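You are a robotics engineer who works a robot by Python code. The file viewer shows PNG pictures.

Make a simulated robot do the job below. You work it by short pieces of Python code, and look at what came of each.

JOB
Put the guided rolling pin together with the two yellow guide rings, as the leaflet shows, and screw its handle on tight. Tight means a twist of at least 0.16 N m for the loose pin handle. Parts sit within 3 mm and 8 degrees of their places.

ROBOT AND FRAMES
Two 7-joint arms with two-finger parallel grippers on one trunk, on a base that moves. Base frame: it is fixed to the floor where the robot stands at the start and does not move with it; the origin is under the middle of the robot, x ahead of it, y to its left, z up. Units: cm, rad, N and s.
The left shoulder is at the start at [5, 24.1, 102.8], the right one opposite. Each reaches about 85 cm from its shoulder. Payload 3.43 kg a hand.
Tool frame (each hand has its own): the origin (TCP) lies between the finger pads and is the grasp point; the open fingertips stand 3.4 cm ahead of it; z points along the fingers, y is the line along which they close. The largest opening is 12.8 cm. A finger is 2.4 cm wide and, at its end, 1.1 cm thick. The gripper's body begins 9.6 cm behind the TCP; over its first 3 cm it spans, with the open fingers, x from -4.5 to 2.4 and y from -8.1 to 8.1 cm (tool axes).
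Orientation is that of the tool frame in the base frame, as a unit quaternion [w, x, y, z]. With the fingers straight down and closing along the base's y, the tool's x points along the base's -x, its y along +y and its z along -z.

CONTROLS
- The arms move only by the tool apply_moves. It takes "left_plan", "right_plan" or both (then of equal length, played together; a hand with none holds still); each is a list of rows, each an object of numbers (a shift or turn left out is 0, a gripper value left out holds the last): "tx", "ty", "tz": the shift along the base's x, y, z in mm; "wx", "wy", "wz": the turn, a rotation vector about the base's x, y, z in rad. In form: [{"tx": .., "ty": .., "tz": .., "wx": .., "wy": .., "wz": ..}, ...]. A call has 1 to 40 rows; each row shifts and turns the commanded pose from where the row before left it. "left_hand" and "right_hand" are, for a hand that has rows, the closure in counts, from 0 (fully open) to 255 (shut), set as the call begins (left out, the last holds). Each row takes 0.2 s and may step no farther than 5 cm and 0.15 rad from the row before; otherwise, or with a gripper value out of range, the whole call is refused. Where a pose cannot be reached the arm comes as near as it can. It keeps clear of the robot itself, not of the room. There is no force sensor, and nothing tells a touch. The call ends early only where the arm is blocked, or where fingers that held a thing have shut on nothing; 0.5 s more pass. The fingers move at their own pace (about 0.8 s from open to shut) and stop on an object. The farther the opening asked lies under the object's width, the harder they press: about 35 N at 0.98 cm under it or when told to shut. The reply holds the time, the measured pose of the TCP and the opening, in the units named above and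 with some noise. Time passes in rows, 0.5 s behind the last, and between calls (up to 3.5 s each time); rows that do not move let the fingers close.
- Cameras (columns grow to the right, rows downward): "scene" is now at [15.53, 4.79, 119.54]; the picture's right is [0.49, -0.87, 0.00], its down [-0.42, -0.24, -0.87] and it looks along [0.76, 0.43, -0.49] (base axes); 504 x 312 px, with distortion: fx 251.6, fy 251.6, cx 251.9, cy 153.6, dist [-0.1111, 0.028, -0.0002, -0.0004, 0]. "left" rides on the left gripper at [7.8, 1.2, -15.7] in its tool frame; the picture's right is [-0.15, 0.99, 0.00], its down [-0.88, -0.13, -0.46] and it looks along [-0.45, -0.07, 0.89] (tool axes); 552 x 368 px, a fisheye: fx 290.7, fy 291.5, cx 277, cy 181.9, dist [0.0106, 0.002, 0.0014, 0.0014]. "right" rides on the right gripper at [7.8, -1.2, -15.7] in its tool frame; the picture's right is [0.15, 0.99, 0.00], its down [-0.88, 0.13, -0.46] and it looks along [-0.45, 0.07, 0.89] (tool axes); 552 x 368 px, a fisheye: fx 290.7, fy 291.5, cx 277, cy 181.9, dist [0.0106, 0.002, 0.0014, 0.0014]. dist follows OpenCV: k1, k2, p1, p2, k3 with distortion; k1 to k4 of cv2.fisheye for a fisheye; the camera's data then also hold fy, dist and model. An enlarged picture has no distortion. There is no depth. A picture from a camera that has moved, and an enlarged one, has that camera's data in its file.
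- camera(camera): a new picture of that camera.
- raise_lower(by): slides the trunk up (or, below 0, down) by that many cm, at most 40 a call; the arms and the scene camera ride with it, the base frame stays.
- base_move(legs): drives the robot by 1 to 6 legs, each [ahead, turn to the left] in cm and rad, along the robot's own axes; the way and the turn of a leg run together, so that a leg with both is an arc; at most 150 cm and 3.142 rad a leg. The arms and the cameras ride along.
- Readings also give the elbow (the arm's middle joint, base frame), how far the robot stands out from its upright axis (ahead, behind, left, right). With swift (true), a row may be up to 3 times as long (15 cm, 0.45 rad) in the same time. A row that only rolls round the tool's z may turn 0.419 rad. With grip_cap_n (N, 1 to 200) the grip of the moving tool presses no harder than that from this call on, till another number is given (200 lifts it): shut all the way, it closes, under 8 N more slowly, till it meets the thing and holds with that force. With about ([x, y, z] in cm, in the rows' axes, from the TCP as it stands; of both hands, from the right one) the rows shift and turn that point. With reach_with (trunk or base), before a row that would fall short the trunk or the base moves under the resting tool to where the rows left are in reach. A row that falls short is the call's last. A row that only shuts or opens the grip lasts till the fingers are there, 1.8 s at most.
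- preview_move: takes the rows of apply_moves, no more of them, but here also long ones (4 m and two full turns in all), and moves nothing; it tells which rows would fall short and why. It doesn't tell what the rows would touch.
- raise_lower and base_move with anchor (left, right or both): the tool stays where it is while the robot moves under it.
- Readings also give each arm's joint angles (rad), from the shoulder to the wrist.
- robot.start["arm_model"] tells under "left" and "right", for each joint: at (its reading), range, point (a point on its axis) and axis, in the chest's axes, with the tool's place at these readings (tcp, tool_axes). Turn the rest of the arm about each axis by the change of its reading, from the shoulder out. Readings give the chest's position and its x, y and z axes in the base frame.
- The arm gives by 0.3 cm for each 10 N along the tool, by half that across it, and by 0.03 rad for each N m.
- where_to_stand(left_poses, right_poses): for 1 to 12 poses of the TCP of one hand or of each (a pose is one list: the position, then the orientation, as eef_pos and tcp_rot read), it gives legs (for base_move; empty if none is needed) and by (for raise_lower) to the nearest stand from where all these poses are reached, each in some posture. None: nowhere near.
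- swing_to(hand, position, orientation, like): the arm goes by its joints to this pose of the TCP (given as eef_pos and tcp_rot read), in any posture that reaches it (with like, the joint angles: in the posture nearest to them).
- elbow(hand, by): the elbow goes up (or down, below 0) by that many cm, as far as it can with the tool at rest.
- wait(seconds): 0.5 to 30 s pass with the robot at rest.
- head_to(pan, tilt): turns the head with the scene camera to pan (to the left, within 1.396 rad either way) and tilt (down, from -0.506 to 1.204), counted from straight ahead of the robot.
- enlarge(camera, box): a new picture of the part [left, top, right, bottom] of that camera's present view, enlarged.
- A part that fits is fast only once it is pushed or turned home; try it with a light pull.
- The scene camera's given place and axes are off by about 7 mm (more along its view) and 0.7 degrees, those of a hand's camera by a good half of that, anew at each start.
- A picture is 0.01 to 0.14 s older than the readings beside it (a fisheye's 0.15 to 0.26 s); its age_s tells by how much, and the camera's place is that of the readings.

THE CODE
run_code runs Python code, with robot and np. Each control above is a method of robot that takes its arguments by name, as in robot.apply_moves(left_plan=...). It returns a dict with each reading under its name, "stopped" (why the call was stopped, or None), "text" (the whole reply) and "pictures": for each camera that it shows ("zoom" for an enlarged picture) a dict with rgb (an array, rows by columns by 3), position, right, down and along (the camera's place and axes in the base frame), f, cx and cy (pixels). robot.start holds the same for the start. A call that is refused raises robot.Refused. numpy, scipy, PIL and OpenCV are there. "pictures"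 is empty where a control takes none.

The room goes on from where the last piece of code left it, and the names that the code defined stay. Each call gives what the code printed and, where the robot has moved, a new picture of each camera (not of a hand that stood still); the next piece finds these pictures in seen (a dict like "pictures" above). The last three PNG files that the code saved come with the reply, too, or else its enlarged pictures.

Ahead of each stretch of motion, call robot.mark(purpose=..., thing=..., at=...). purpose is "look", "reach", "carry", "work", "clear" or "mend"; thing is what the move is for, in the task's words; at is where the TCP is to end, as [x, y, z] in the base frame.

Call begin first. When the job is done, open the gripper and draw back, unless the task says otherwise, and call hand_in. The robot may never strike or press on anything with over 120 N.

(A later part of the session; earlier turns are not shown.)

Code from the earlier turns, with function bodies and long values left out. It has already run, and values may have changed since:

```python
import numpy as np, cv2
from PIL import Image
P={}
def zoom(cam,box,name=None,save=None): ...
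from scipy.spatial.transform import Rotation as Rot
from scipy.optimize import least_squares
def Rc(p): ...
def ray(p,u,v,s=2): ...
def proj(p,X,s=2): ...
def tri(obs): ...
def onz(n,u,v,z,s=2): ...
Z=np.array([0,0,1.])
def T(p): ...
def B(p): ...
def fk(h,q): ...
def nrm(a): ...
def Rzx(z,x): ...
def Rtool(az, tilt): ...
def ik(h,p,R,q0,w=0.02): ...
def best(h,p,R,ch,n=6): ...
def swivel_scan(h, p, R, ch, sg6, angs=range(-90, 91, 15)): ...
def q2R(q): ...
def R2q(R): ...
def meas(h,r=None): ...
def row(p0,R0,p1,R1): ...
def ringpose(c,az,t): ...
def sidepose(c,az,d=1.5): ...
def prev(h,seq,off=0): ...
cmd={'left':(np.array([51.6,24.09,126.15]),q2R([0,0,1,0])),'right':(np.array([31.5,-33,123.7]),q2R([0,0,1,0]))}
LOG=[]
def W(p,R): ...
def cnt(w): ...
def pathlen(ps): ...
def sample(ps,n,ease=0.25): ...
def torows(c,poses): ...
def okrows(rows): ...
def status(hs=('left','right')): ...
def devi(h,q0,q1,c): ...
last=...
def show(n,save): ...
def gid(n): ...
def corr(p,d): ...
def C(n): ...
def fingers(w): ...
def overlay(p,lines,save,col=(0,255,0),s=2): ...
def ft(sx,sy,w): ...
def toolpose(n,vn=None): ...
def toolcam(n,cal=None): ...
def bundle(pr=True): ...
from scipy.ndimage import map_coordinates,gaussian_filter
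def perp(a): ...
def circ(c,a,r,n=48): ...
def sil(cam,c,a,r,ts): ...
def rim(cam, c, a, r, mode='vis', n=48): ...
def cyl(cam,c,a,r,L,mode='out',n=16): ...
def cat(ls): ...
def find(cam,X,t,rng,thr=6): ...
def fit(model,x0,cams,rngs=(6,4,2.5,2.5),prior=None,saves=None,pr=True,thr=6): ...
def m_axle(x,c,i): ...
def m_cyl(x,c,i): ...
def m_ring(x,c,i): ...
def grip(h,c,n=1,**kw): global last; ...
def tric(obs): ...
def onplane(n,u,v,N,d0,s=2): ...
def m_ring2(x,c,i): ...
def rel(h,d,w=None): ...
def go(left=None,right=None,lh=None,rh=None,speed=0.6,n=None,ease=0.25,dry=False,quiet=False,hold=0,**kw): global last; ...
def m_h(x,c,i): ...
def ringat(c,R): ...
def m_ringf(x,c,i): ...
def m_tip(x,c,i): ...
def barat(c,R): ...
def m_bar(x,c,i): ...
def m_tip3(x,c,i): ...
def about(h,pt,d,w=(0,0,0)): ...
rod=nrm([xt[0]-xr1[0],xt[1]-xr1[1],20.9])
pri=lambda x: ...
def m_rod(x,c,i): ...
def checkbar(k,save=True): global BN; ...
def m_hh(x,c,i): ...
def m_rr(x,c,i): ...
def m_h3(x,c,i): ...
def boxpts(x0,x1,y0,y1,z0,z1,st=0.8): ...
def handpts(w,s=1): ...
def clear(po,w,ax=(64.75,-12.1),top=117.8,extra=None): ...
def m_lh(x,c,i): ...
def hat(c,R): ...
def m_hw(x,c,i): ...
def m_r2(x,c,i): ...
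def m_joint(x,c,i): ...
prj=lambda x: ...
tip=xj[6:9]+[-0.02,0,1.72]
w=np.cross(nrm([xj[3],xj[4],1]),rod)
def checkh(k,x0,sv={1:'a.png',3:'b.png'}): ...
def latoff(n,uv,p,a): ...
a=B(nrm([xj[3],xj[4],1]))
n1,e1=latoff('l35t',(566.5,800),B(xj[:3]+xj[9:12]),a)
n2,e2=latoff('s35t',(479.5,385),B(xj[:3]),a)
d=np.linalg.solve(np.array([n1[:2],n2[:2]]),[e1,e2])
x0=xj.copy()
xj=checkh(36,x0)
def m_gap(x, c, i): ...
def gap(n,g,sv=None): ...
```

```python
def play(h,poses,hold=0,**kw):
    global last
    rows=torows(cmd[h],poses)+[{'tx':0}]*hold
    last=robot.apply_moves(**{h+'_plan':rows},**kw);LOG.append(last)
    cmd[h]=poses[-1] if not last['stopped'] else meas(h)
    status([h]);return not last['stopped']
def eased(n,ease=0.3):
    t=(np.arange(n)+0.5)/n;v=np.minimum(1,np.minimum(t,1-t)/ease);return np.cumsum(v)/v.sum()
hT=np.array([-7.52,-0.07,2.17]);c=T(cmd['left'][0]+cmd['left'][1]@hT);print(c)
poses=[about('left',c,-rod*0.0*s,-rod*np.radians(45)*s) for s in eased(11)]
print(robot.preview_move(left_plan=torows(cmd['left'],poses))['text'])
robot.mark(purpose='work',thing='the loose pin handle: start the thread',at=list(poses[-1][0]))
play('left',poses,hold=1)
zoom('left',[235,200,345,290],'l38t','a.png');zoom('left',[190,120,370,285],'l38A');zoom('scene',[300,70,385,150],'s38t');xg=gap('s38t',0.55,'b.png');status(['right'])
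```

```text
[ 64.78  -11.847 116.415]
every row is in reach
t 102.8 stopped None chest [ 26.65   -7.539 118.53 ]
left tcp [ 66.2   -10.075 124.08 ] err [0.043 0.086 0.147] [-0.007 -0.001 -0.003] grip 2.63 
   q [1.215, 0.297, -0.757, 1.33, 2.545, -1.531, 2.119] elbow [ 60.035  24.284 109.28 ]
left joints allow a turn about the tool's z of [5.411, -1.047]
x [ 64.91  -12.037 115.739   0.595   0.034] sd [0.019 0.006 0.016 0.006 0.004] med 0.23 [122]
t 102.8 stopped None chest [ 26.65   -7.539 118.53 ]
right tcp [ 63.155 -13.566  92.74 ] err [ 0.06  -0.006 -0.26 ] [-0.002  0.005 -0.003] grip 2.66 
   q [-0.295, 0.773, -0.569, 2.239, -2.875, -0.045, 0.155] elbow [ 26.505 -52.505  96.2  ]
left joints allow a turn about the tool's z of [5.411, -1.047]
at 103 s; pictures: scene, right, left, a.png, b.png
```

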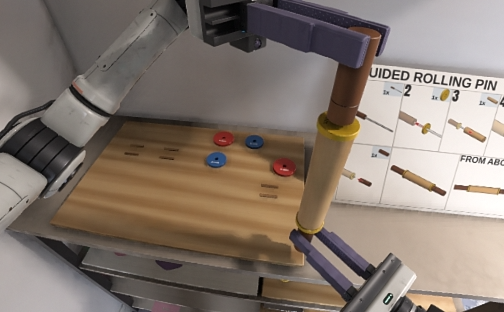

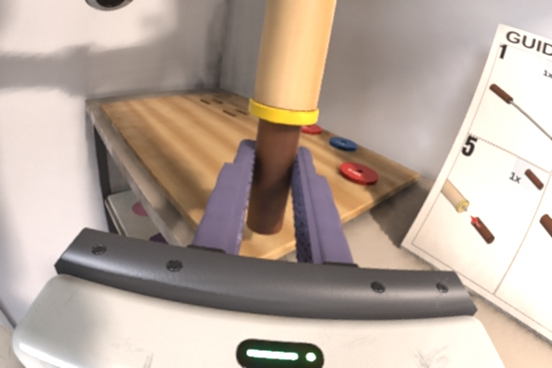

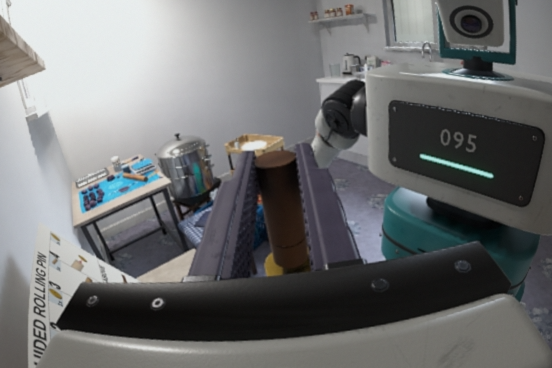

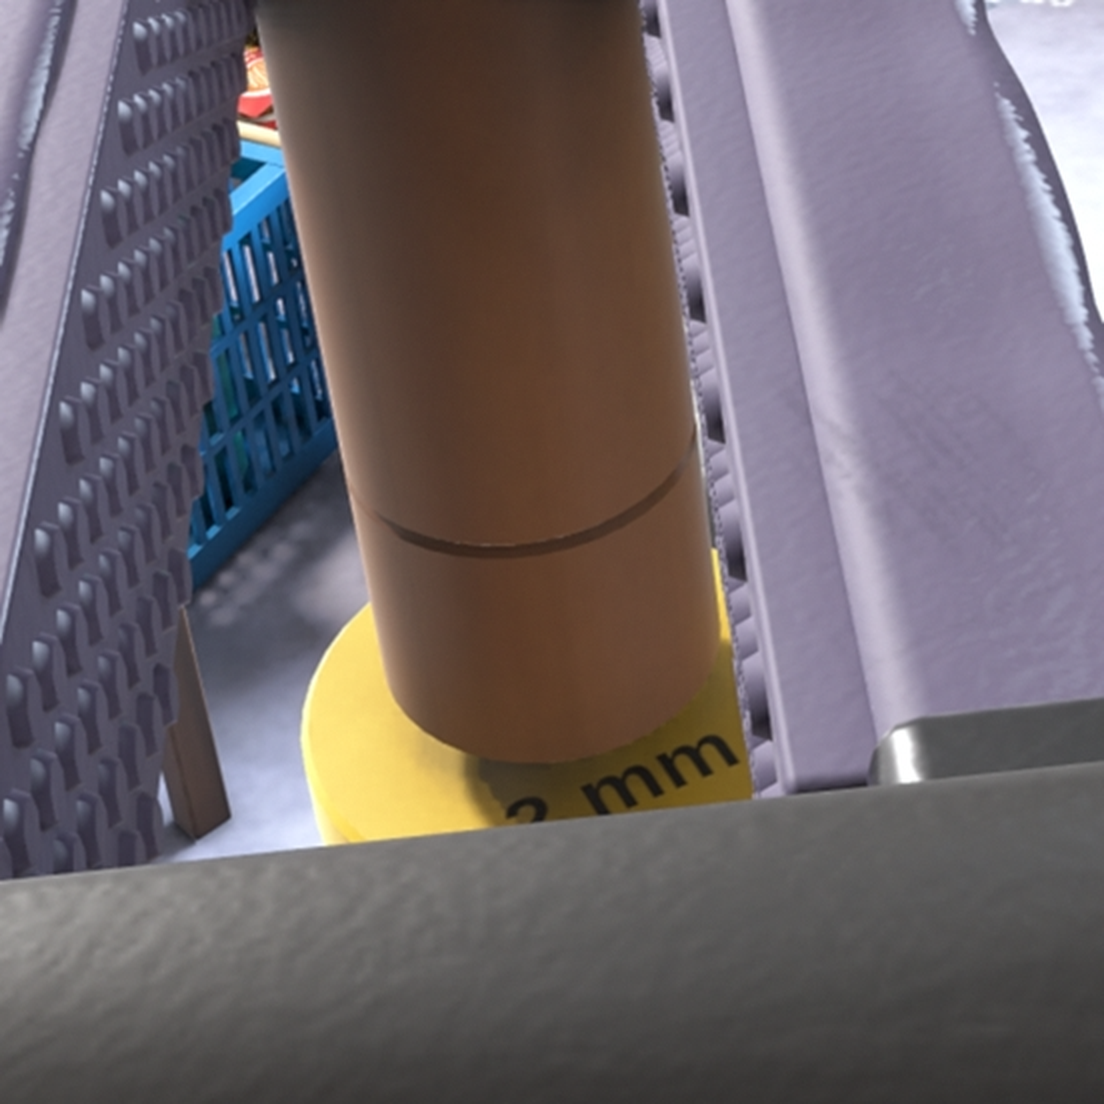

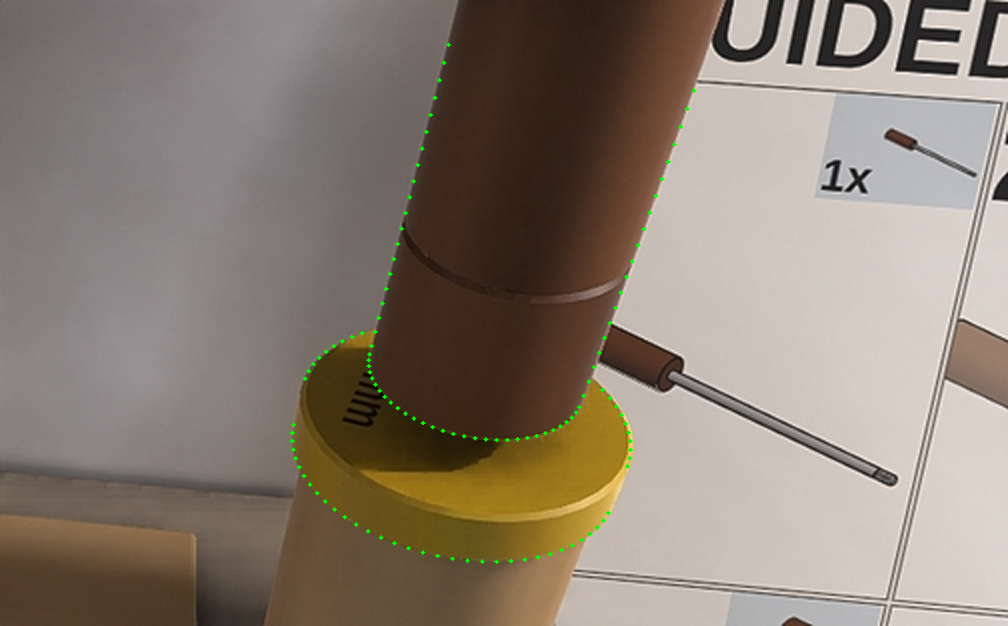

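```python
topc=np.array([64.8,-12.03,115.92])+rod*9.0
Q=Rot.from_rotvec(np.cross(Z,rod)).as_matrix()
def axpose(az,tilt,depth,zt): R=Q@Rtool(az,tilt);return W(topc-rod*depth-zt*R[:,2],R)
path=[axpose(-110,72,0.9,2.1),axpose(-97,40,1.0,2.0),axpose(-93,0,2.4,2.0)]
po=go(left=path,dry=True,speed=0.6,ease=0.3)['left'];clear(po,5.2,ax=topc[:2],top=topc[2])
print(prev('left',path+[axpose(a,0,2.4,2.0) for a in range(-123,-430,-30)]))
print(prev('left',path+[axpose(a,0,2.4,2.0) for a in (-88,-83,-78,-73)]))
clear([axpose(a,0,2.4,2.0) for a in range(-93,-453,-20)],4.6,ax=topc[:2],top=topc[2])
```

```text
20 every row is in reach
f pin [1.2 1.1 1.1 1.2 1.1 1.2 1.2 1.2 1.2 1.2] shelf 10.6
b pin [10.4 10.3 10.2 10.1 10.  10.   9.8  9.5  9.3  9.2] shelf 4.7
c pin [16.6 16.6 16.5 16.5 16.5 16.6 16.6 16.2 15.6 15.4] shelf 2.6
w pin [18.9 19.1 19.2 19.2 19.1 19.  18.8 18.5 18.2 18.1] shelf 1.5
every row is in reach
every row is in reach
f pin [0.9 0.9 0.9 0.9 0.9 0.9 0.9 0.9 0.9] shelf 11.3
b pin [9.2 9.2 9.2 9.2 9.2 9.2 9.2 9.2 9.2] shelf 6.4
c pin [15.3 15.3 15.3 15.3 15.3 15.3 15.3 15.3 15.3] shelf 3.6
w pin [18.1 18.1 18.1 18.1 18.1 18.1 18.1 18.1 18.1] shelf 9.1
at 103 s; pictures: scene
```

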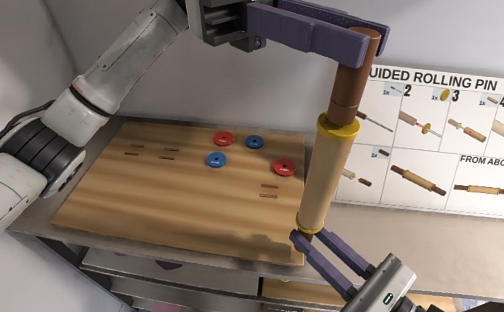

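```python
path=[axpose(-103,78,0.9,2.1),axpose(-92,42,1.0,2.0),axpose(-86,0,2.4,2.0)]
po=go(left=path,dry=True,speed=0.6,ease=0.3)['left'];clear(po,5.2,ax=topc[:2],top=topc[2])
robot.mark(purpose='reach',thing='the loose pin handle, from above for screwing',at=list(path[-1][0]))
grip('left',cnt(5.2))
if last['left_grip_width']>5 and go(left=path,speed=0.58,ease=0.3,hold=2):
    zoom('left',[200,100,360,250],'l39A','a.png');zoom('scene',[300,70,385,150],'s39t');zoom('scene',[285,5,415,150],'s39A','c.png');xg=gap('s39t',0.59,'b.png');status(['right'])
```

```text
22 every row is in reach
f pin [1.2 1.1 1.1 1.2 1.1 1.1 1.2 1.2 1.2 1.2 1.2] shelf 11.0
b pin [10.5 10.4 10.3 10.2 10.  10.   9.9  9.7  9.5  9.3  9.2] shelf 5.9
c pin [16.6 16.6 16.5 16.4 16.4 16.5 16.6 16.5 16.1 15.6 15.3] shelf 3.2
w pin [18.9 19.  19.2 19.2 19.1 19.1 19.  18.8 18.4 18.2 18.1] shelf 4.6
t 103.6 stopped None chest [ 26.641  -7.536 118.53 ]
left tcp [ 66.19  -10.176 124.05 ] err [ 0.033 -0.016  0.117] [0.004 0.003 0.   ] grip 5.23 
   q [1.216, 0.297, -0.761, 1.33, 2.543, -1.532, 2.122] elbow [ 60.191  24.006 109.65 ]
left joints allow a turn about the tool's z of [5.411, -1.047]
t 108.5 stopped None chest [ 26.593  -7.522 118.68 ]
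left tcp [ 64.899 -12.071 124.64 ] err [ 0.126 -0.127  0.12 ] [ 0.002 -0.     0.003] grip 5.23 
   q [2.307, 0.014, -1.587, 1.192, 2.272, -1.813, 2.904] elbow [ 54.266  15.069 139.42 ]
left joints allow a turn about the tool's z of [5.934, -0.349]
x [ 64.81  -12.001 115.888   0.585   0.031] sd [0.02  0.006 0.017 0.006 0.004] med 0.23 [116]
t 108.5 stopped None chest [ 26.593  -7.522 118.68 ]
right tcp [ 63.186 -13.534  92.89 ] err [ 0.091  0.027 -0.11 ] [-0.002  0.002 -0.002] grip 2.66 
   q [-0.293, 0.775, -0.571, 2.239, -2.876, -0.049, 0.155] elbow [ 26.948 -52.422  96.33 ]
left joints allow a turn about the tool's z of [5.934, -0.349]
at 109 s; pictures: scene, right, left, a.png, c.png, b.png
```

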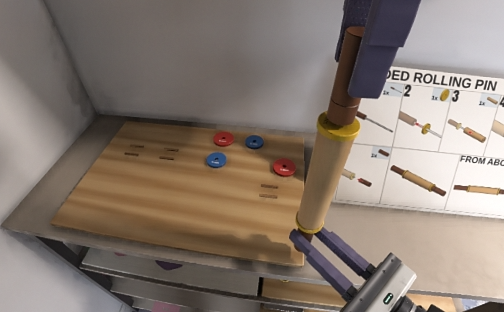

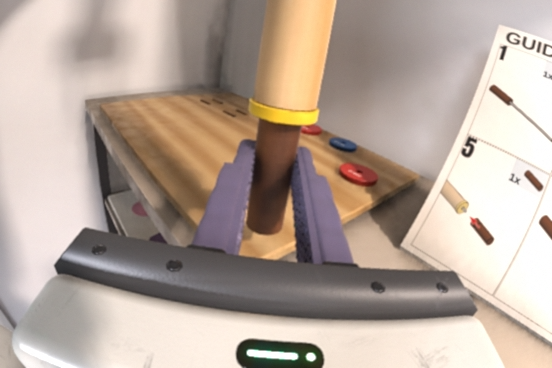

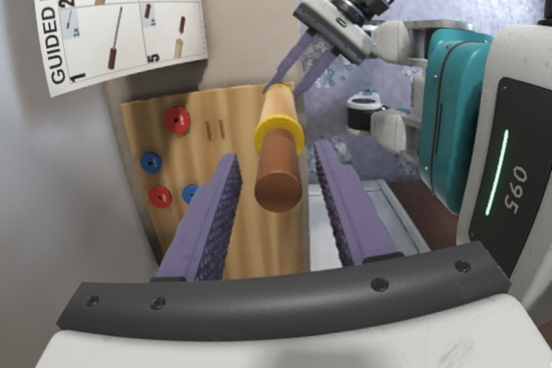

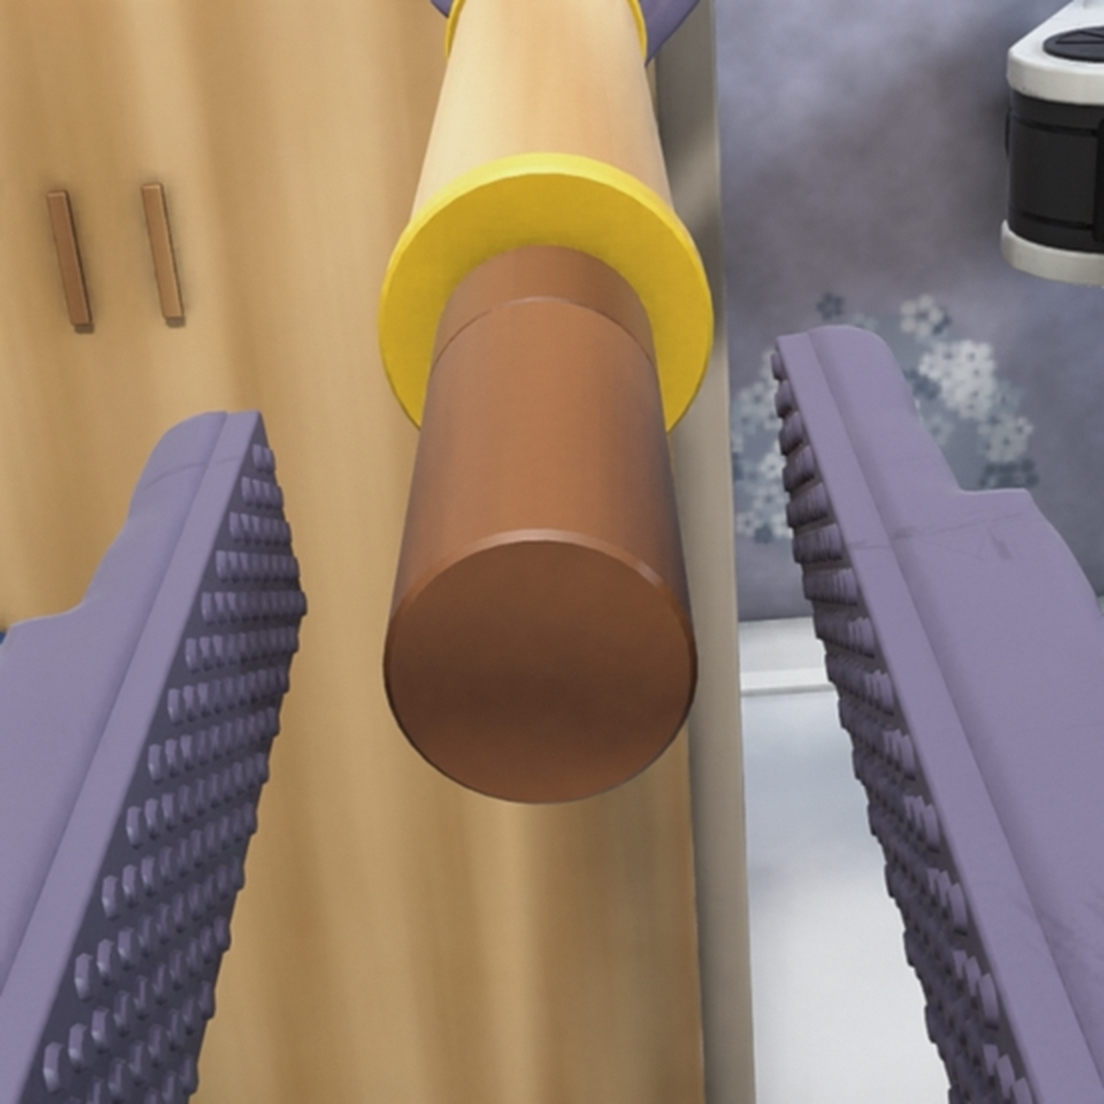

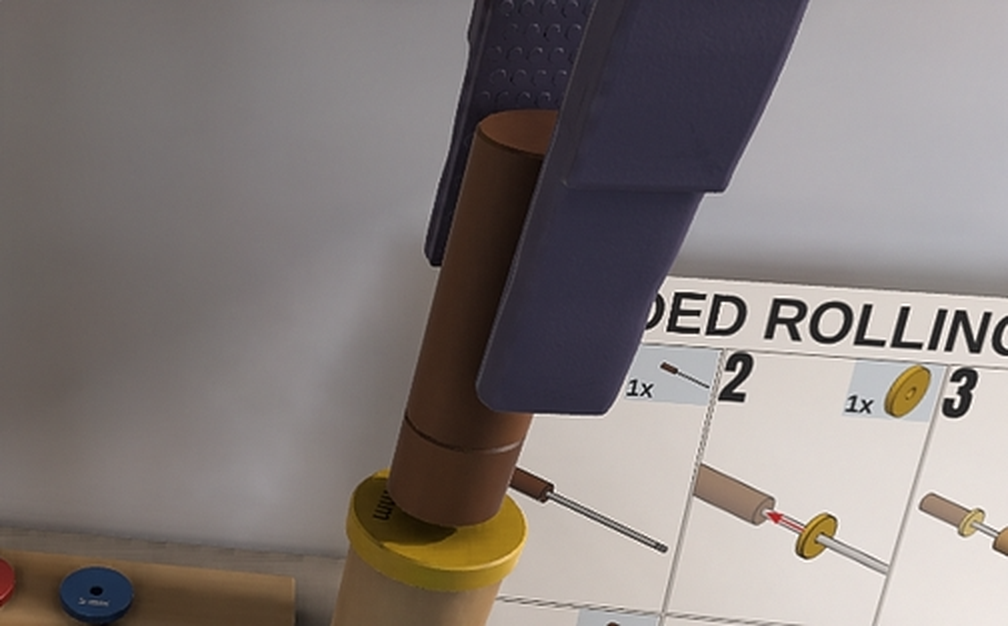

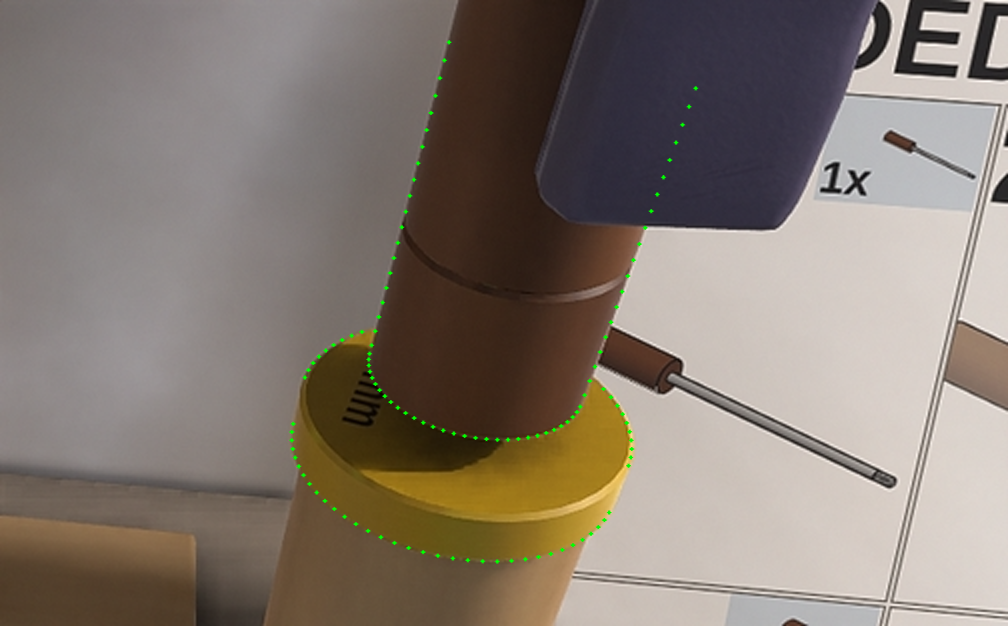

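```python
def m_ax(x,c,i):
    p=np.array(x[:3]);a=nrm([x[3],x[4],1]);q=p+a*(8.4+x[5])
    return [rim(c,p+0.07*a,-a,1.4,'out'),rim(c,p,-a,1.32,'all'),sil(c,p,a,1.4,np.linspace(.3,8,20)),rim(c,p+8.33*a,a,1.4,'out'),sil(c,q,a,2.0,np.linspace(5,17,12))]
def inax(n,x0=[0,0,-0.3,0,0,0.58],sv=None):
    return fit(m_ax,x0,[toolcam(n)],rngs=(14,8,5,3,2),prior=lambda x:np.array([(x[5]-x0[5])/0.01]),saves={0:sv} if sv else None)
xa=inax('l39A',sv='a.png')
p,R=toolpose('l39A');print('offset at pads',T(R@[xa[0]+2*xa[3],xa[1]+2*xa[4],0]),'axis',T(-R@nrm([xa[3],xa[4],1])),'top',T(p+R@xa[:3]),'tcp',T(p))
```

```text
x [-0.189  0.052 -0.58   0.001  0.009  0.58 ] sd [0.006 0.002 0.011 0.001 0.    0.005] med 0.21 [145]
offset at pads [-0.083  0.181 -0.001] axis [0.006 0.008 1.   ] top [ 64.695 -11.699 125.171] tcp [ 64.762 -11.888 124.592]
at 109 s; pictures: a.png
```

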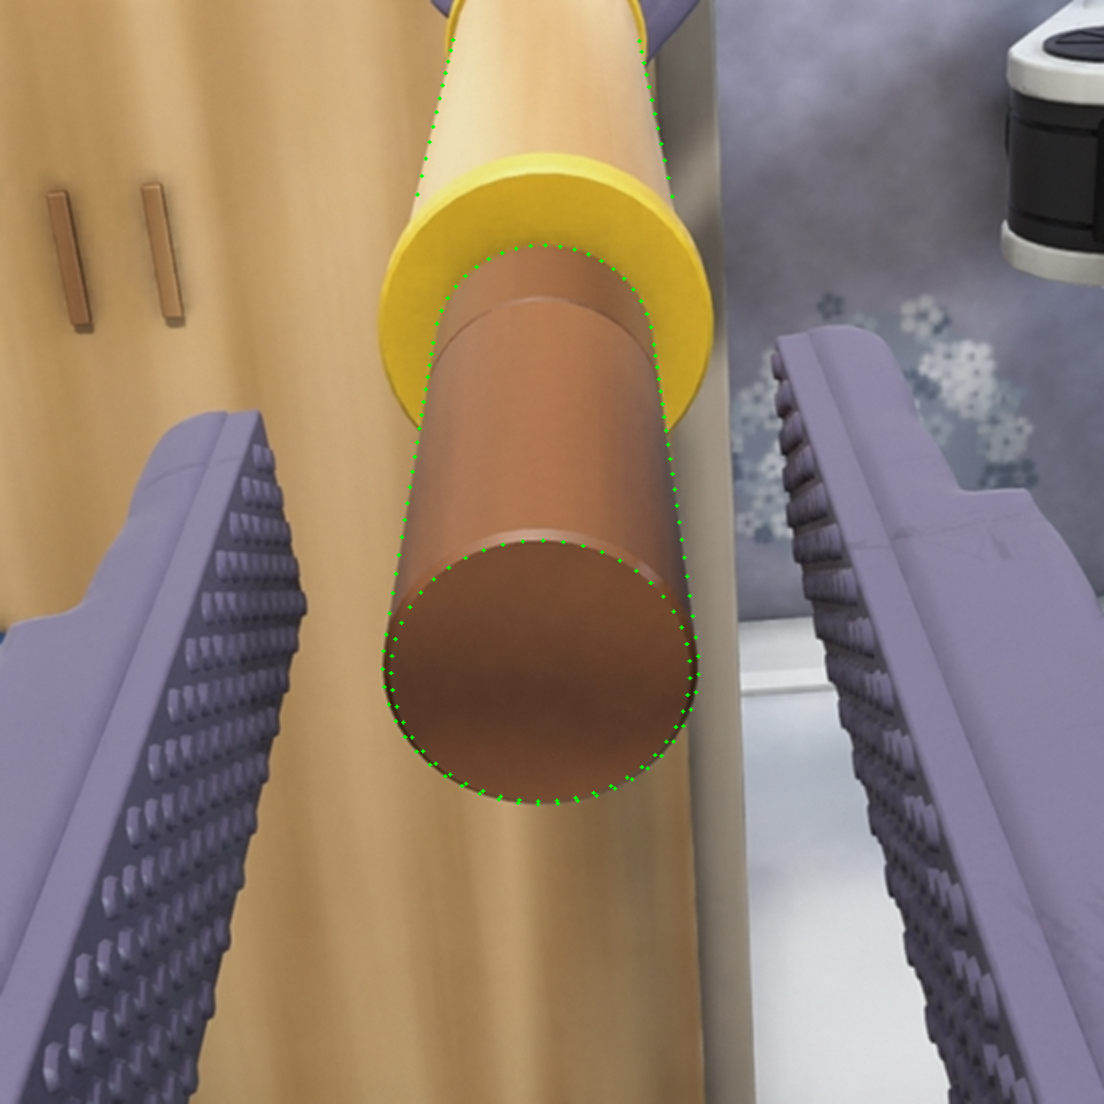

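```python
def roll(ang,dz,n,hold=0,**kw):
    global last
    p,R=cmd['left'];z=R[:,2];s=np.diff(np.r_[0,eased(n,0.22)])
    rows=[dict(wx=float(z[0]*ang*k),wy=float(z[1]*ang*k),wz=float(z[2]*ang*k),tx=float(z[0]*dz*10*k),ty=float(z[1]*dz*10*k),tz=float(z[2]*dz*10*k)) for k in s]
    try: last=robot.apply_moves(left_plan=rows+[{'tx':0}]*hold,**kw)
    except robot.Refused as e:
        print('refused',e)
        rows=[dict(tx=float(z[0]*dz*10),ty=float(z[1]*dz*10),tz=float(z[2]*dz*10))]+[{k:v for k,v in r.items() if k[0]=='w'} for r in rows]
        last=robot.apply_moves(left_plan=rows+[{'tx':0}]*hold,**kw)
    LOG.append(last);cmd['left']=(p+z*dz,Rot.from_rotvec(z*ang).as_matrix()@R) if not last['stopped'] else meas('left')
    status();return not last['stopped']
def snap(k):
    zoom('left',[200,100,360,250],f'l{k}A');zoom('left',[90,0,470,250],f'l{k}W');zoom('scene',[300,70,385,150],f's{k}t');zoom('right',[200,60,360,250],f'r{k}A');zoom('right',[320,40,552,300],f'r{k}W')
robot.mark(purpose='work',thing='the loose pin handle: screw it on',at=list(cmd['left'][0]-[0,0,0.5]))
go(left=[rel('left',[-0.06,0.1,0])],lh=255,n=2,hold=4,grip_cap_n=14)
snap(40);xa=inax('l40A',list(xa))
if last['left_grip_width']<2.85:
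    roll(5.65,0.18,20,hold=1);snap(41);xa=inax('l41A',list(xa),sv='a.png');xg=gap('s41t',0.45,'b.png')
```

```text
t 111.7 stopped None chest [ 26.59   -7.531 118.67 ]
left tcp [ 64.799 -12.02  124.5  ] err [ 0.087 -0.176 -0.02 ] [0.002 0.007 0.001] grip 2.67 
   q [2.34, 0.016, -1.637, 1.194, 2.32, -1.787, 2.882] elbow [ 54.146  14.917 140.07 ]
left joints allow a turn about the tool's z of [5.934, -0.349]
x [-0.13   0.011 -0.658 -0.001  0.003  0.58 ] sd [0.008 0.002 0.014 0.001 0.    0.005] med 0.29 [147]
t 116.2 stopped None chest [ 26.581  -7.528 118.65 ]
left tcp [ 64.854 -11.943 124.41 ] err [ 0.141 -0.097  0.07 ] [-0.001  0.005  0.001] grip 2.65 
   q [2.196, 0.012, -1.421, 1.196, 2.131, -1.901, -2.676] elbow [ 56.504  15.001 137.57 ]
right tcp [ 63.176 -13.531  92.92 ] err [ 0.081  0.03  -0.08 ] [-0.003  0.002 -0.003] grip 2.66 
   q [-0.293, 0.773, -0.569, 2.241, -2.876, -0.047, 0.154] elbow [ 26.617 -52.686  96.07 ]
left joints allow a turn about the tool's z of [0.349, -6.109]
x [-0.073  0.019 -0.748 -0.008  0.002  0.58 ] sd [0.008 0.002 0.014 0.001 0.    0.005] med 0.28 [155]
x [ 64.775 -12.012 115.915   0.461   0.029] sd [0.02  0.006 0.016 0.006 0.004] med 0.23 [120]
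at 116 s; pictures: scene, right, left, a.png, b.png
```

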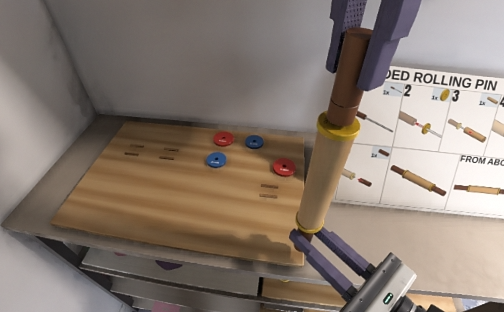

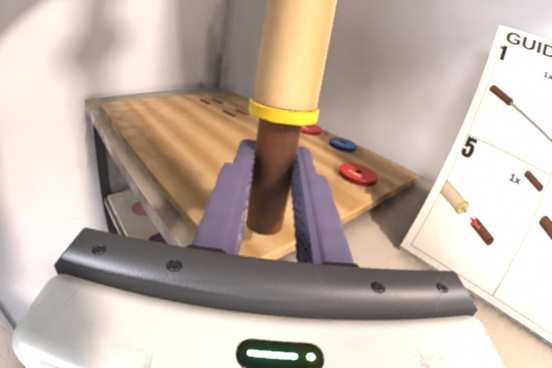

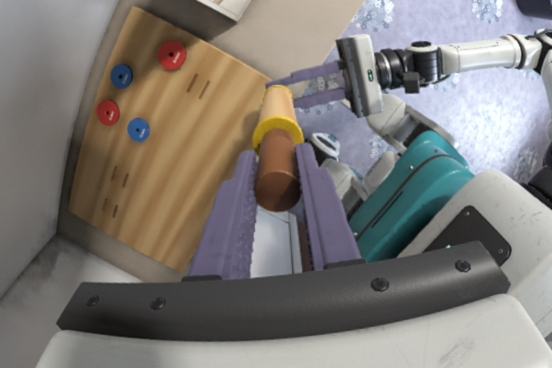

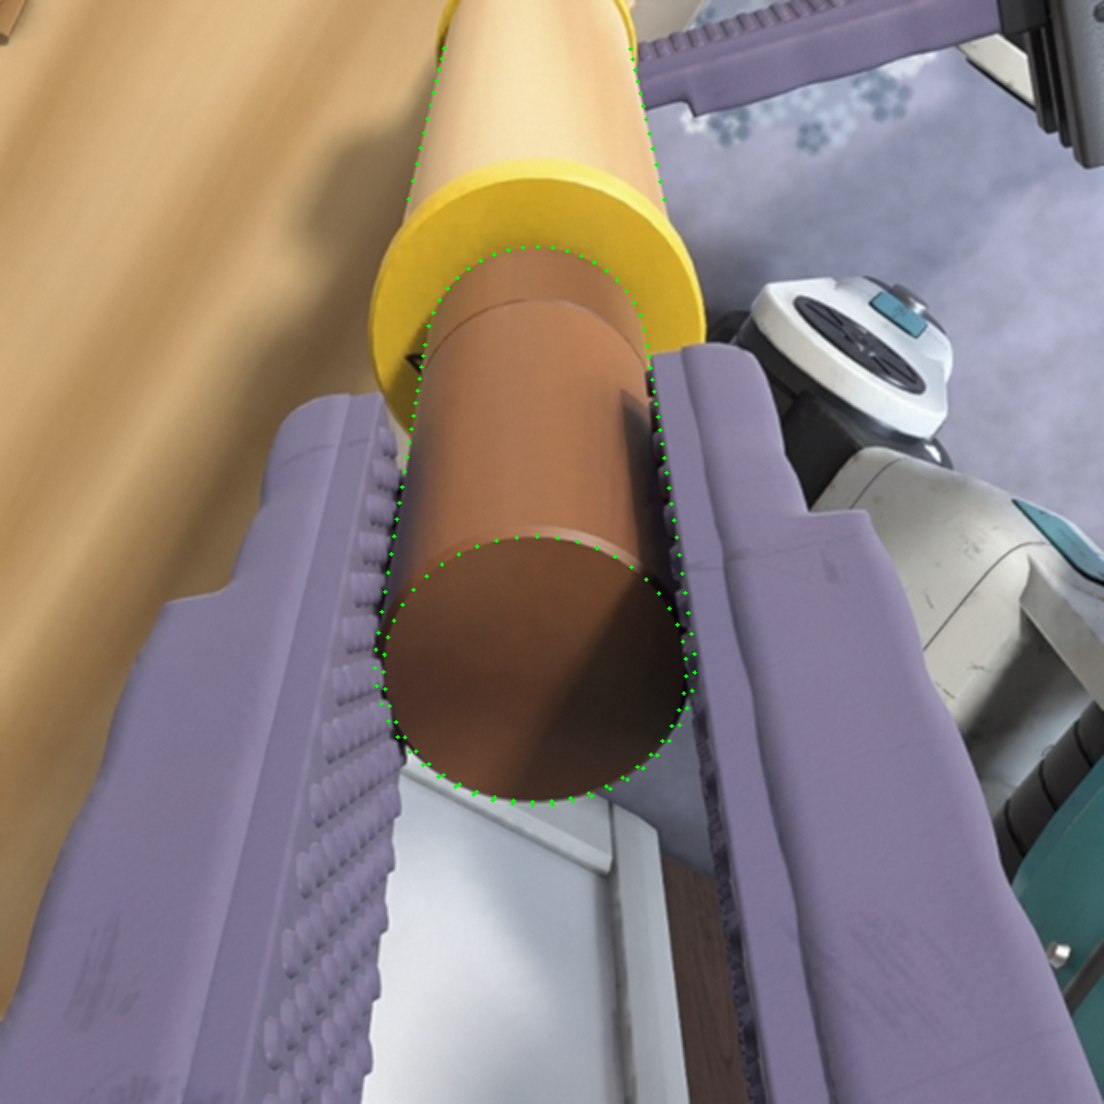

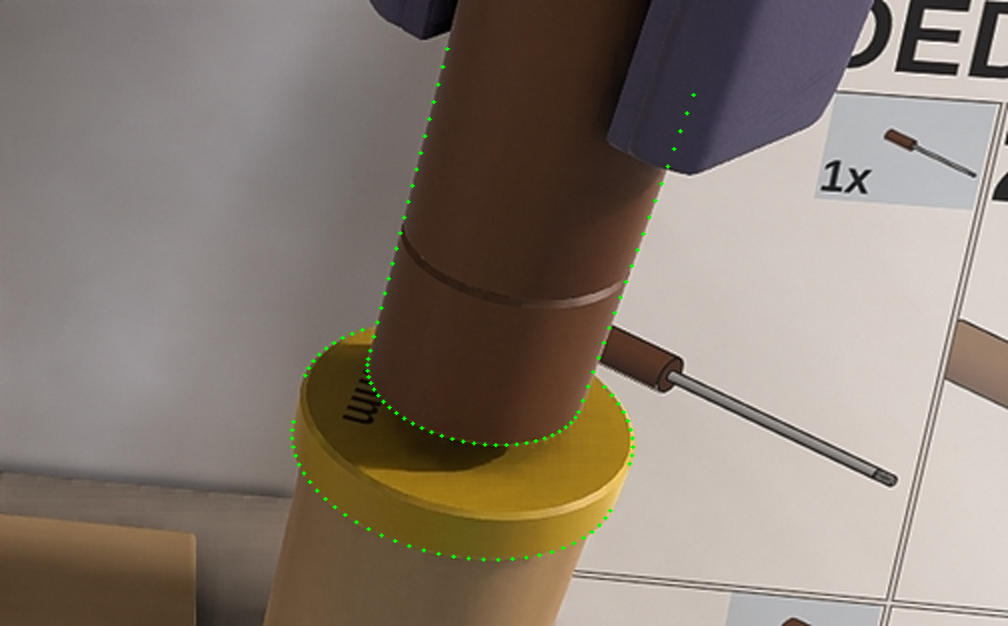

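```python
def stroke(k,g,ang=5.65,cap=14,n=19):
    global xg
    grip('left',cnt(4.2))
    if last['left_grip_width']<3.9: return False
    snap(k)
    if not roll(-backang,-0.05,18): return False
    grip('left',255,n=2,grip_cap_n=cap);snap(k+1)
    if last['left_grip_width']>2.85: return False
    ok=roll(ang,0.17*ang/5.65,n,hold=1);snap(k+2);xg=gap(f's{k+2}t',g,'b.png');return ok
backang=5.65
ok=stroke(42,0.34)
if ok and 0.3<xg[3]<0.39: ok=stroke(45,0.22)
```

```text
t 116.8 stopped None chest [ 26.59   -7.531 118.65 ]
left tcp [ 64.863 -11.914 124.56 ] err [ 0.15  -0.068  0.22 ] [0.    0.003 0.001] grip 4.26 
   q [2.197, 0.012, -1.419, 1.197, 2.129, -1.902, -2.676] elbow [ 56.504  15.001 137.57 ]
left joints allow a turn about the tool's z of [0.349, -6.109]
t 120.7 stopped None chest [ 26.57   -7.494 118.67 ]
left tcp [ 64.722 -11.965 124.29 ] err [ 0.009 -0.12  -0.1  ] [ 0.005 -0.001  0.001] grip 4.26 
   q [2.546, -0.03, -1.953, 1.201, 2.602, -1.648, 2.717] elbow [ 49.834  14.156 143.94 ]
right tcp [ 63.183 -13.544  92.91 ] err [ 0.088  0.017 -0.09 ] [-0.001  0.003 -0.003] grip 2.66 
   q [-0.293, 0.775, -0.569, 2.243, -2.876, -0.045, 0.155] elbow [ 26.617 -52.686  96.07 ]
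left joints allow a turn about the tool's z of [5.934, -0.349]
t 122.2 stopped None chest [ 26.57   -7.494 118.67 ]
left tcp [ 64.708 -11.908 124.28 ] err [-0.005 -0.063 -0.11 ] [ 0.003  0.005 -0.001] grip 2.67 
   q [2.543, -0.026, -1.951, 1.201, 2.604, -1.649, 2.714] elbow [ 49.494  13.998 143.49 ]
left joints allow a turn about the tool's z of [5.934, -0.349]
t 126.6 stopped None chest [ 26.516  -7.467 118.8  ]
left tcp [ 64.698 -11.874 124.33 ] err [-0.016 -0.027  0.11 ] [-0.002  0.004  0.001] grip 2.68 
   q [2.197, 0.016, -1.428, 1.21, 2.136, -1.892, -2.669] elbow [ 56.475  14.905 137.   ]
right tcp [ 63.164 -13.538  92.89 ] err [ 0.069  0.023 -0.11 ] [ 0.    -0.001 -0.   ] grip 2.66 
   q [-0.295, 0.773, -0.572, 2.236, -2.878, -0.058, 0.154] elbow [ 26.519 -52.458  96.39 ]
left joints allow a turn about the tool's z of [0.349, -6.109]
x [ 64.722 -12.068 115.891   0.34    0.014] sd [0.019 0.006 0.016 0.005 0.004] med 0.21 [118]
t 127.4 stopped None chest [ 26.525  -7.47  118.8  ]
left tcp [ 64.707 -11.877 124.31 ] err [-0.006 -0.03   0.09 ] [0.002 0.006 0.001] grip 4.18 
   q [2.197, 0.016, -1.428, 1.211, 2.136, -1.892, -2.669] elbow [ 56.475  14.905 137.   ]
left joints allow a turn about the tool's z of [0.349, -6.109]
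t 131.4 stopped None chest [ 26.594  -7.449 118.52 ]
left tcp [ 64.754 -11.86  124.36 ] err [ 0.041 -0.013  0.09 ] [0.003 0.003 0.007] grip 4.18 
   q [2.555, -0.031, -1.969, 1.206, 2.618, -1.637, 2.712] elbow [ 49.356  13.789 143.79 ]
right tcp [ 63.189 -13.524  92.91 ] err [ 0.094  0.036 -0.09 ] [-0.002  0.004 -0.002] grip 2.66 
   q [-0.293, 0.775, -0.569, 2.241, -2.876, -0.045, 0.155] elbow [ 26.571 -52.63   96.46 ]
left joints allow a turn about the tool's z of [5.934, -0.349]
t 133.0 stopped None chest [ 26.601  -7.462 118.52 ]
left tcp [ 64.774 -12.033 124.31 ] err [ 0.061 -0.187  0.04 ] [0.002 0.004 0.009] grip 2.69 
   q [2.552, -0.033, -1.969, 1.203, 2.62, -1.641, 2.71] elbow [ 49.508  13.67  143.81 ]
left joints allow a turn about the tool's z of [5.934, -0.349]
t 137.3 stopped None chest [ 26.613  -7.455 118.54 ]
left tcp [ 64.654 -11.913 124.2  ] err [-0.06  -0.065  0.1  ] [0.004 0.005 0.001] grip 2.67 
   q [2.21, 0.017, -1.445, 1.21, 2.152, -1.883, -2.679] elbow [ 56.539  14.875 137.24 ]
right tcp [ 63.198 -13.527  92.91 ] err [ 0.103  0.033 -0.09 ] [-0.002 -0.003 -0.003] grip 2.66 
   q [-0.293, 0.773, -0.571, 2.239, -2.878, -0.052, 0.152] elbow [ 26.571 -52.63   96.46 ]
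left joints allow a turn about the tool's z of [0.349, -6.109]
x [ 64.707 -12.032 115.902   0.212   0.013] sd [0.019 0.006 0.016 0.005 0.004] med 0.21 [117]
at 137 s; pictures: scene, right, b.png
```

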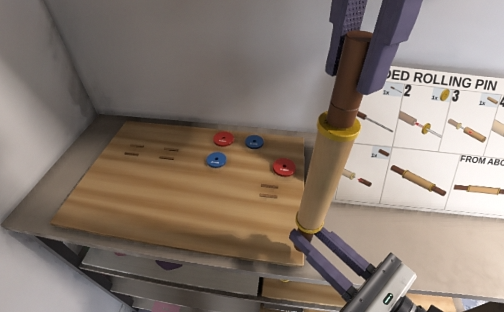

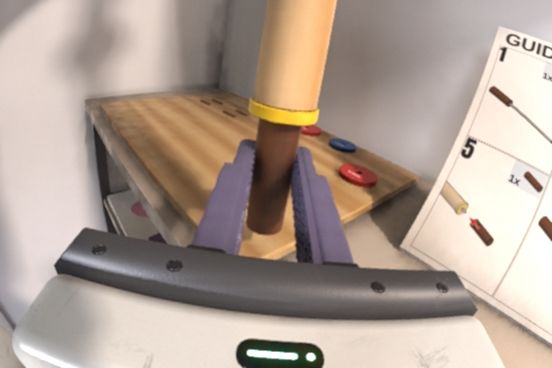

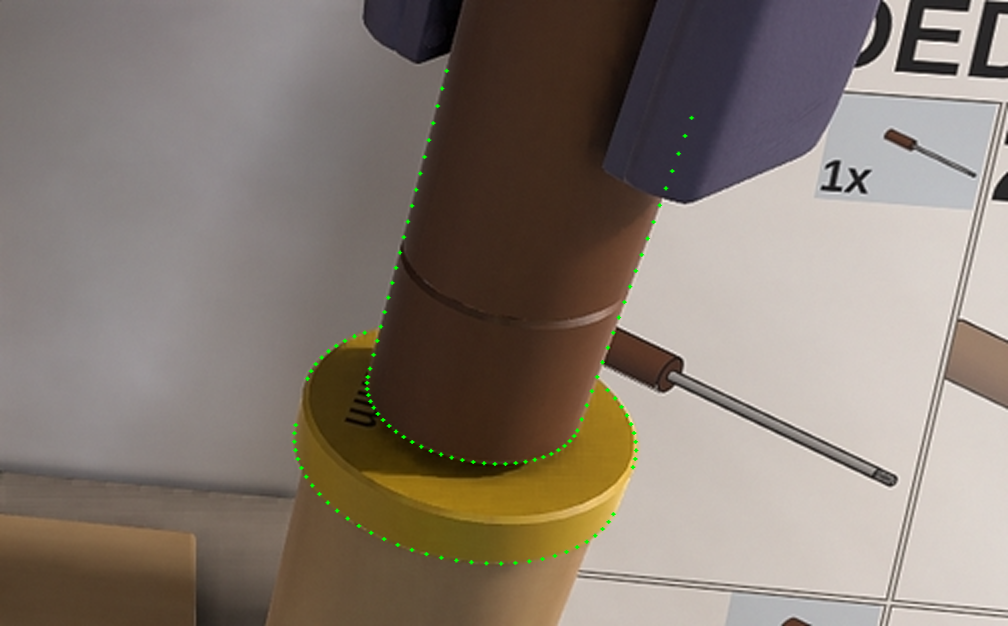

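```python
def topface(n,x=None):
    if x is None: x=fit(m_ax,[-0.1,0.02,-0.65,0,0.003,0.3],[toolcam(n)],rngs=(14,8,5,3,2),prior=lambda x:np.array([(x[5]-0.3)/0.01]),pr=False)
    g=np.linspace(-1.25,1.25,200);A,Bq=np.meshgrid(g,g);X=np.c_[x[0]-Bq.ravel(),x[1]+A.ravel(),np.full(A.size,x[2])];uv=proj(toolcam(n),X,1)
    im=map_coordinates(gaussian_filter(P[n]['rgb'][...,0].astype(float),1.5),[uv[:,1],uv[:,0]],order=1).reshape(A.shape);m=A**2+Bq**2<1.22**2
    l=np.log(im+1);l=l-gaussian_filter(l*m,22)/gaussian_filter(m*1.,22)
    return np.clip(128+l*1500,0,255).astype(np.uint8)*m
def camshift(a,b,mask=None):
    A=cv2.cvtColor(P[a]['rgb'],cv2.COLOR_RGB2GRAY);Bm=cv2.cvtColor(P[b]['rgb'],cv2.COLOR_RGB2GRAY)
    p0=cv2.goodFeaturesToTrack(A,150,0.02,8,mask=mask);p1,st,_=cv2.calcOpticalFlowPyrLK(A,Bm,p0,None,winSize=(17,17),maxLevel=3)
    ta,tb=toolcam(a),toolcam(b);d0=np.array([ray(ta,*q,1)[1] for q in p0[st==1]]);d1=np.array([ray(tb,*q,1)[1] for q in p1[st==1]])
    s=least_squares(lambda w:(Rot.from_rotvec(w).apply(d1)-d0).ravel(),np.zeros(3),loss='cauchy',f_scale=0.0005)
    return np.round(s.x*1000,2),round(float(np.median(np.abs(s.fun)))*1000,2)
Image.fromarray(np.vstack([np.hstack([topface(f'l{k}A') for k in ks]) for ks in((39,40,41,42),(43,44,45,46))])).save('a.png')
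mk=np.zeros((552,552),np.uint8);mk[:330,230:]=255
ml=np.zeros((552,552),np.uint8);ml[:310]=255;ml[200:,235:320]=0
for k in range(40,48): print(k,'right turn mrad (x=yaw)',camshift('r42W',f'r{k}W',mk))
for k in(41,44): print(k,'left spring-back',camshift(f'l{k}W',f'l{k+1}W',ml))
Image.fromarray(np.hstack([P['r47W']['rgb'],P['l47W']['rgb']])).save('b.png')
```

```text
40 right turn mrad (x=yaw) (array([ 0.04,  1.41, -1.74]), 0.05)
41 right turn mrad (x=yaw) (array([-0.08, -0.08, -2.04]), 0.02)
42 right turn mrad (x=yaw) (array([0., 0., 0.]), 0.0)
43 right turn mrad (x=yaw) (array([ 0.67, -0.07, -2.51]), 0.02)
44 right turn mrad (x=yaw) (array([-0.83,  1.62, -0.41]), 0.13)
45 right turn mrad (x=yaw) (array([ 0.12,  0.24, -0.23]), 0.03)
46 right turn mrad (x=yaw) (array([-0.09,  0.7 , -1.05]), 0.03)
47 right turn mrad (x=yaw) (array([-0.3 ,  3.06, -4.61]), 0.14)
41 left spring-back (array([2.24, 1.68, 1.49]), 0.27)
44 left spring-back (array([ 0.29,  0.22, -0.83]), 0.26)
at 137 s; pictures: a.png, b.png
```

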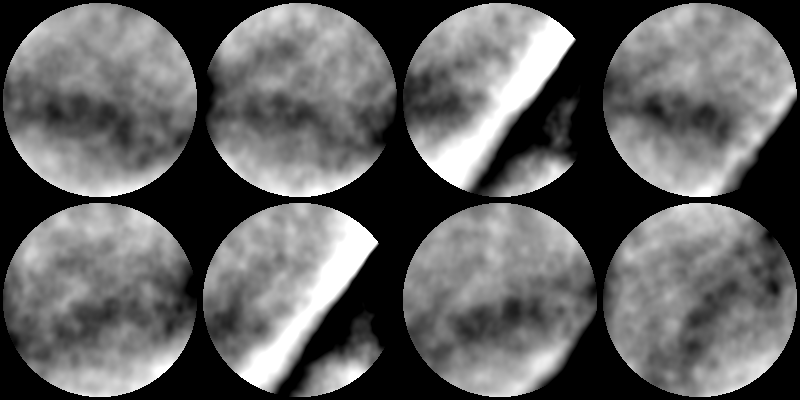

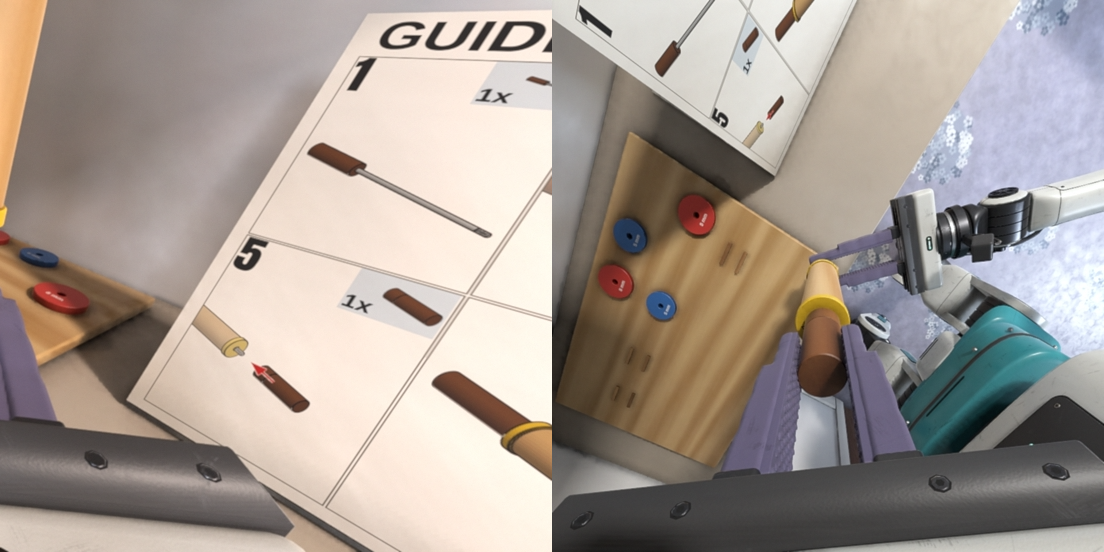

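```python
ok=stroke(48,0.1,n=22)
for k in(49,50): print(k,'right turn mrad (x=yaw)',camshift('r48W',f'r{k}W',mk))
Image.fromarray(np.hstack([topface(f'l{k}A') for k in (46,48,49,50)])).save('a.png')
Image.fromarray(np.hstack([P['l49A']['rgb'],P['l50A']['rgb']])).save('c.png')
```

```text
t 138.1 stopped None chest [ 26.601  -7.462 118.54 ]
left tcp [ 64.705 -11.918 124.18 ] err [-0.009 -0.07   0.08 ] [0.004 0.005 0.001] grip 4.16 
   q [2.208, 0.016, -1.445, 1.206, 2.15, -1.885, -2.681] elbow [ 56.539  14.875 137.24 ]
left joints allow a turn about the tool's z of [0.349, -6.109]
t 142.2 stopped None chest [ 26.601  -7.462 118.57 ]
left tcp [ 64.64  -11.961 124.21 ] err [-0.074 -0.113  0.06 ] [0.003 0.003 0.006] grip 4.16 
   q [2.541, -0.026, -1.95, 1.21, 2.599, -1.642, 2.724] elbow [ 49.501  13.714 143.59 ]
right tcp [ 63.186 -13.534  92.91 ] err [ 0.091  0.027 -0.09 ] [-0.001  0.004 -0.   ] grip 2.66 
   q [-0.293, 0.775, -0.571, 2.241, -2.876, -0.047, 0.155] elbow [ 26.571 -52.63   96.46 ]
left joints allow a turn about the tool's z of [5.934, -0.349]
t 143.9 stopped None chest [ 26.601  -7.462 118.57 ]
left tcp [ 64.791 -11.808 124.18 ] err [0.077 0.04  0.03 ] [0.    0.006 0.006] grip 2.72 
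   q [2.538, -0.028, -1.95, 1.203, 2.599, -1.646, 2.723] elbow [ 49.737  14.008 143.65 ]
left joints allow a turn about the tool's z of [5.934, -0.349]
t 148.6 stopped None chest [ 26.604  -7.452 118.57 ]
left tcp [ 64.748 -11.879 124.13 ] err [ 0.034 -0.029  0.15 ] [0.    0.003 0.001] grip 2.72 
   q [2.183, 0.019, -1.415, 1.218, 2.124, -1.895, -2.662] elbow [ 56.92   15.198 136.64 ]
right tcp [ 63.176 -13.531  92.86 ] err [ 0.081  0.03  -0.14 ] [-0.003 -0.001 -0.003] grip 2.66 
   q [-0.295, 0.773, -0.571, 2.239, -2.878, -0.049, 0.152] elbow [ 26.185 -52.387  95.89 ]
left joints allow a turn about the tool's z of [0.349, -6.109]
x [ 64.77  -12.035 115.837  -0.056   0.015] sd [0.02  0.006 0.017 0.007 0.004] med 0.24 [113]
49 right turn mrad (x=yaw) (array([ 0.11, -0.34, -0.56]), 0.1)
50 right turn mrad (x=yaw) (array([-0.2 , -0.86, -2.37]), 0.06)
at 149 s; pictures: scene, right, b.png, a.png, c.png
```

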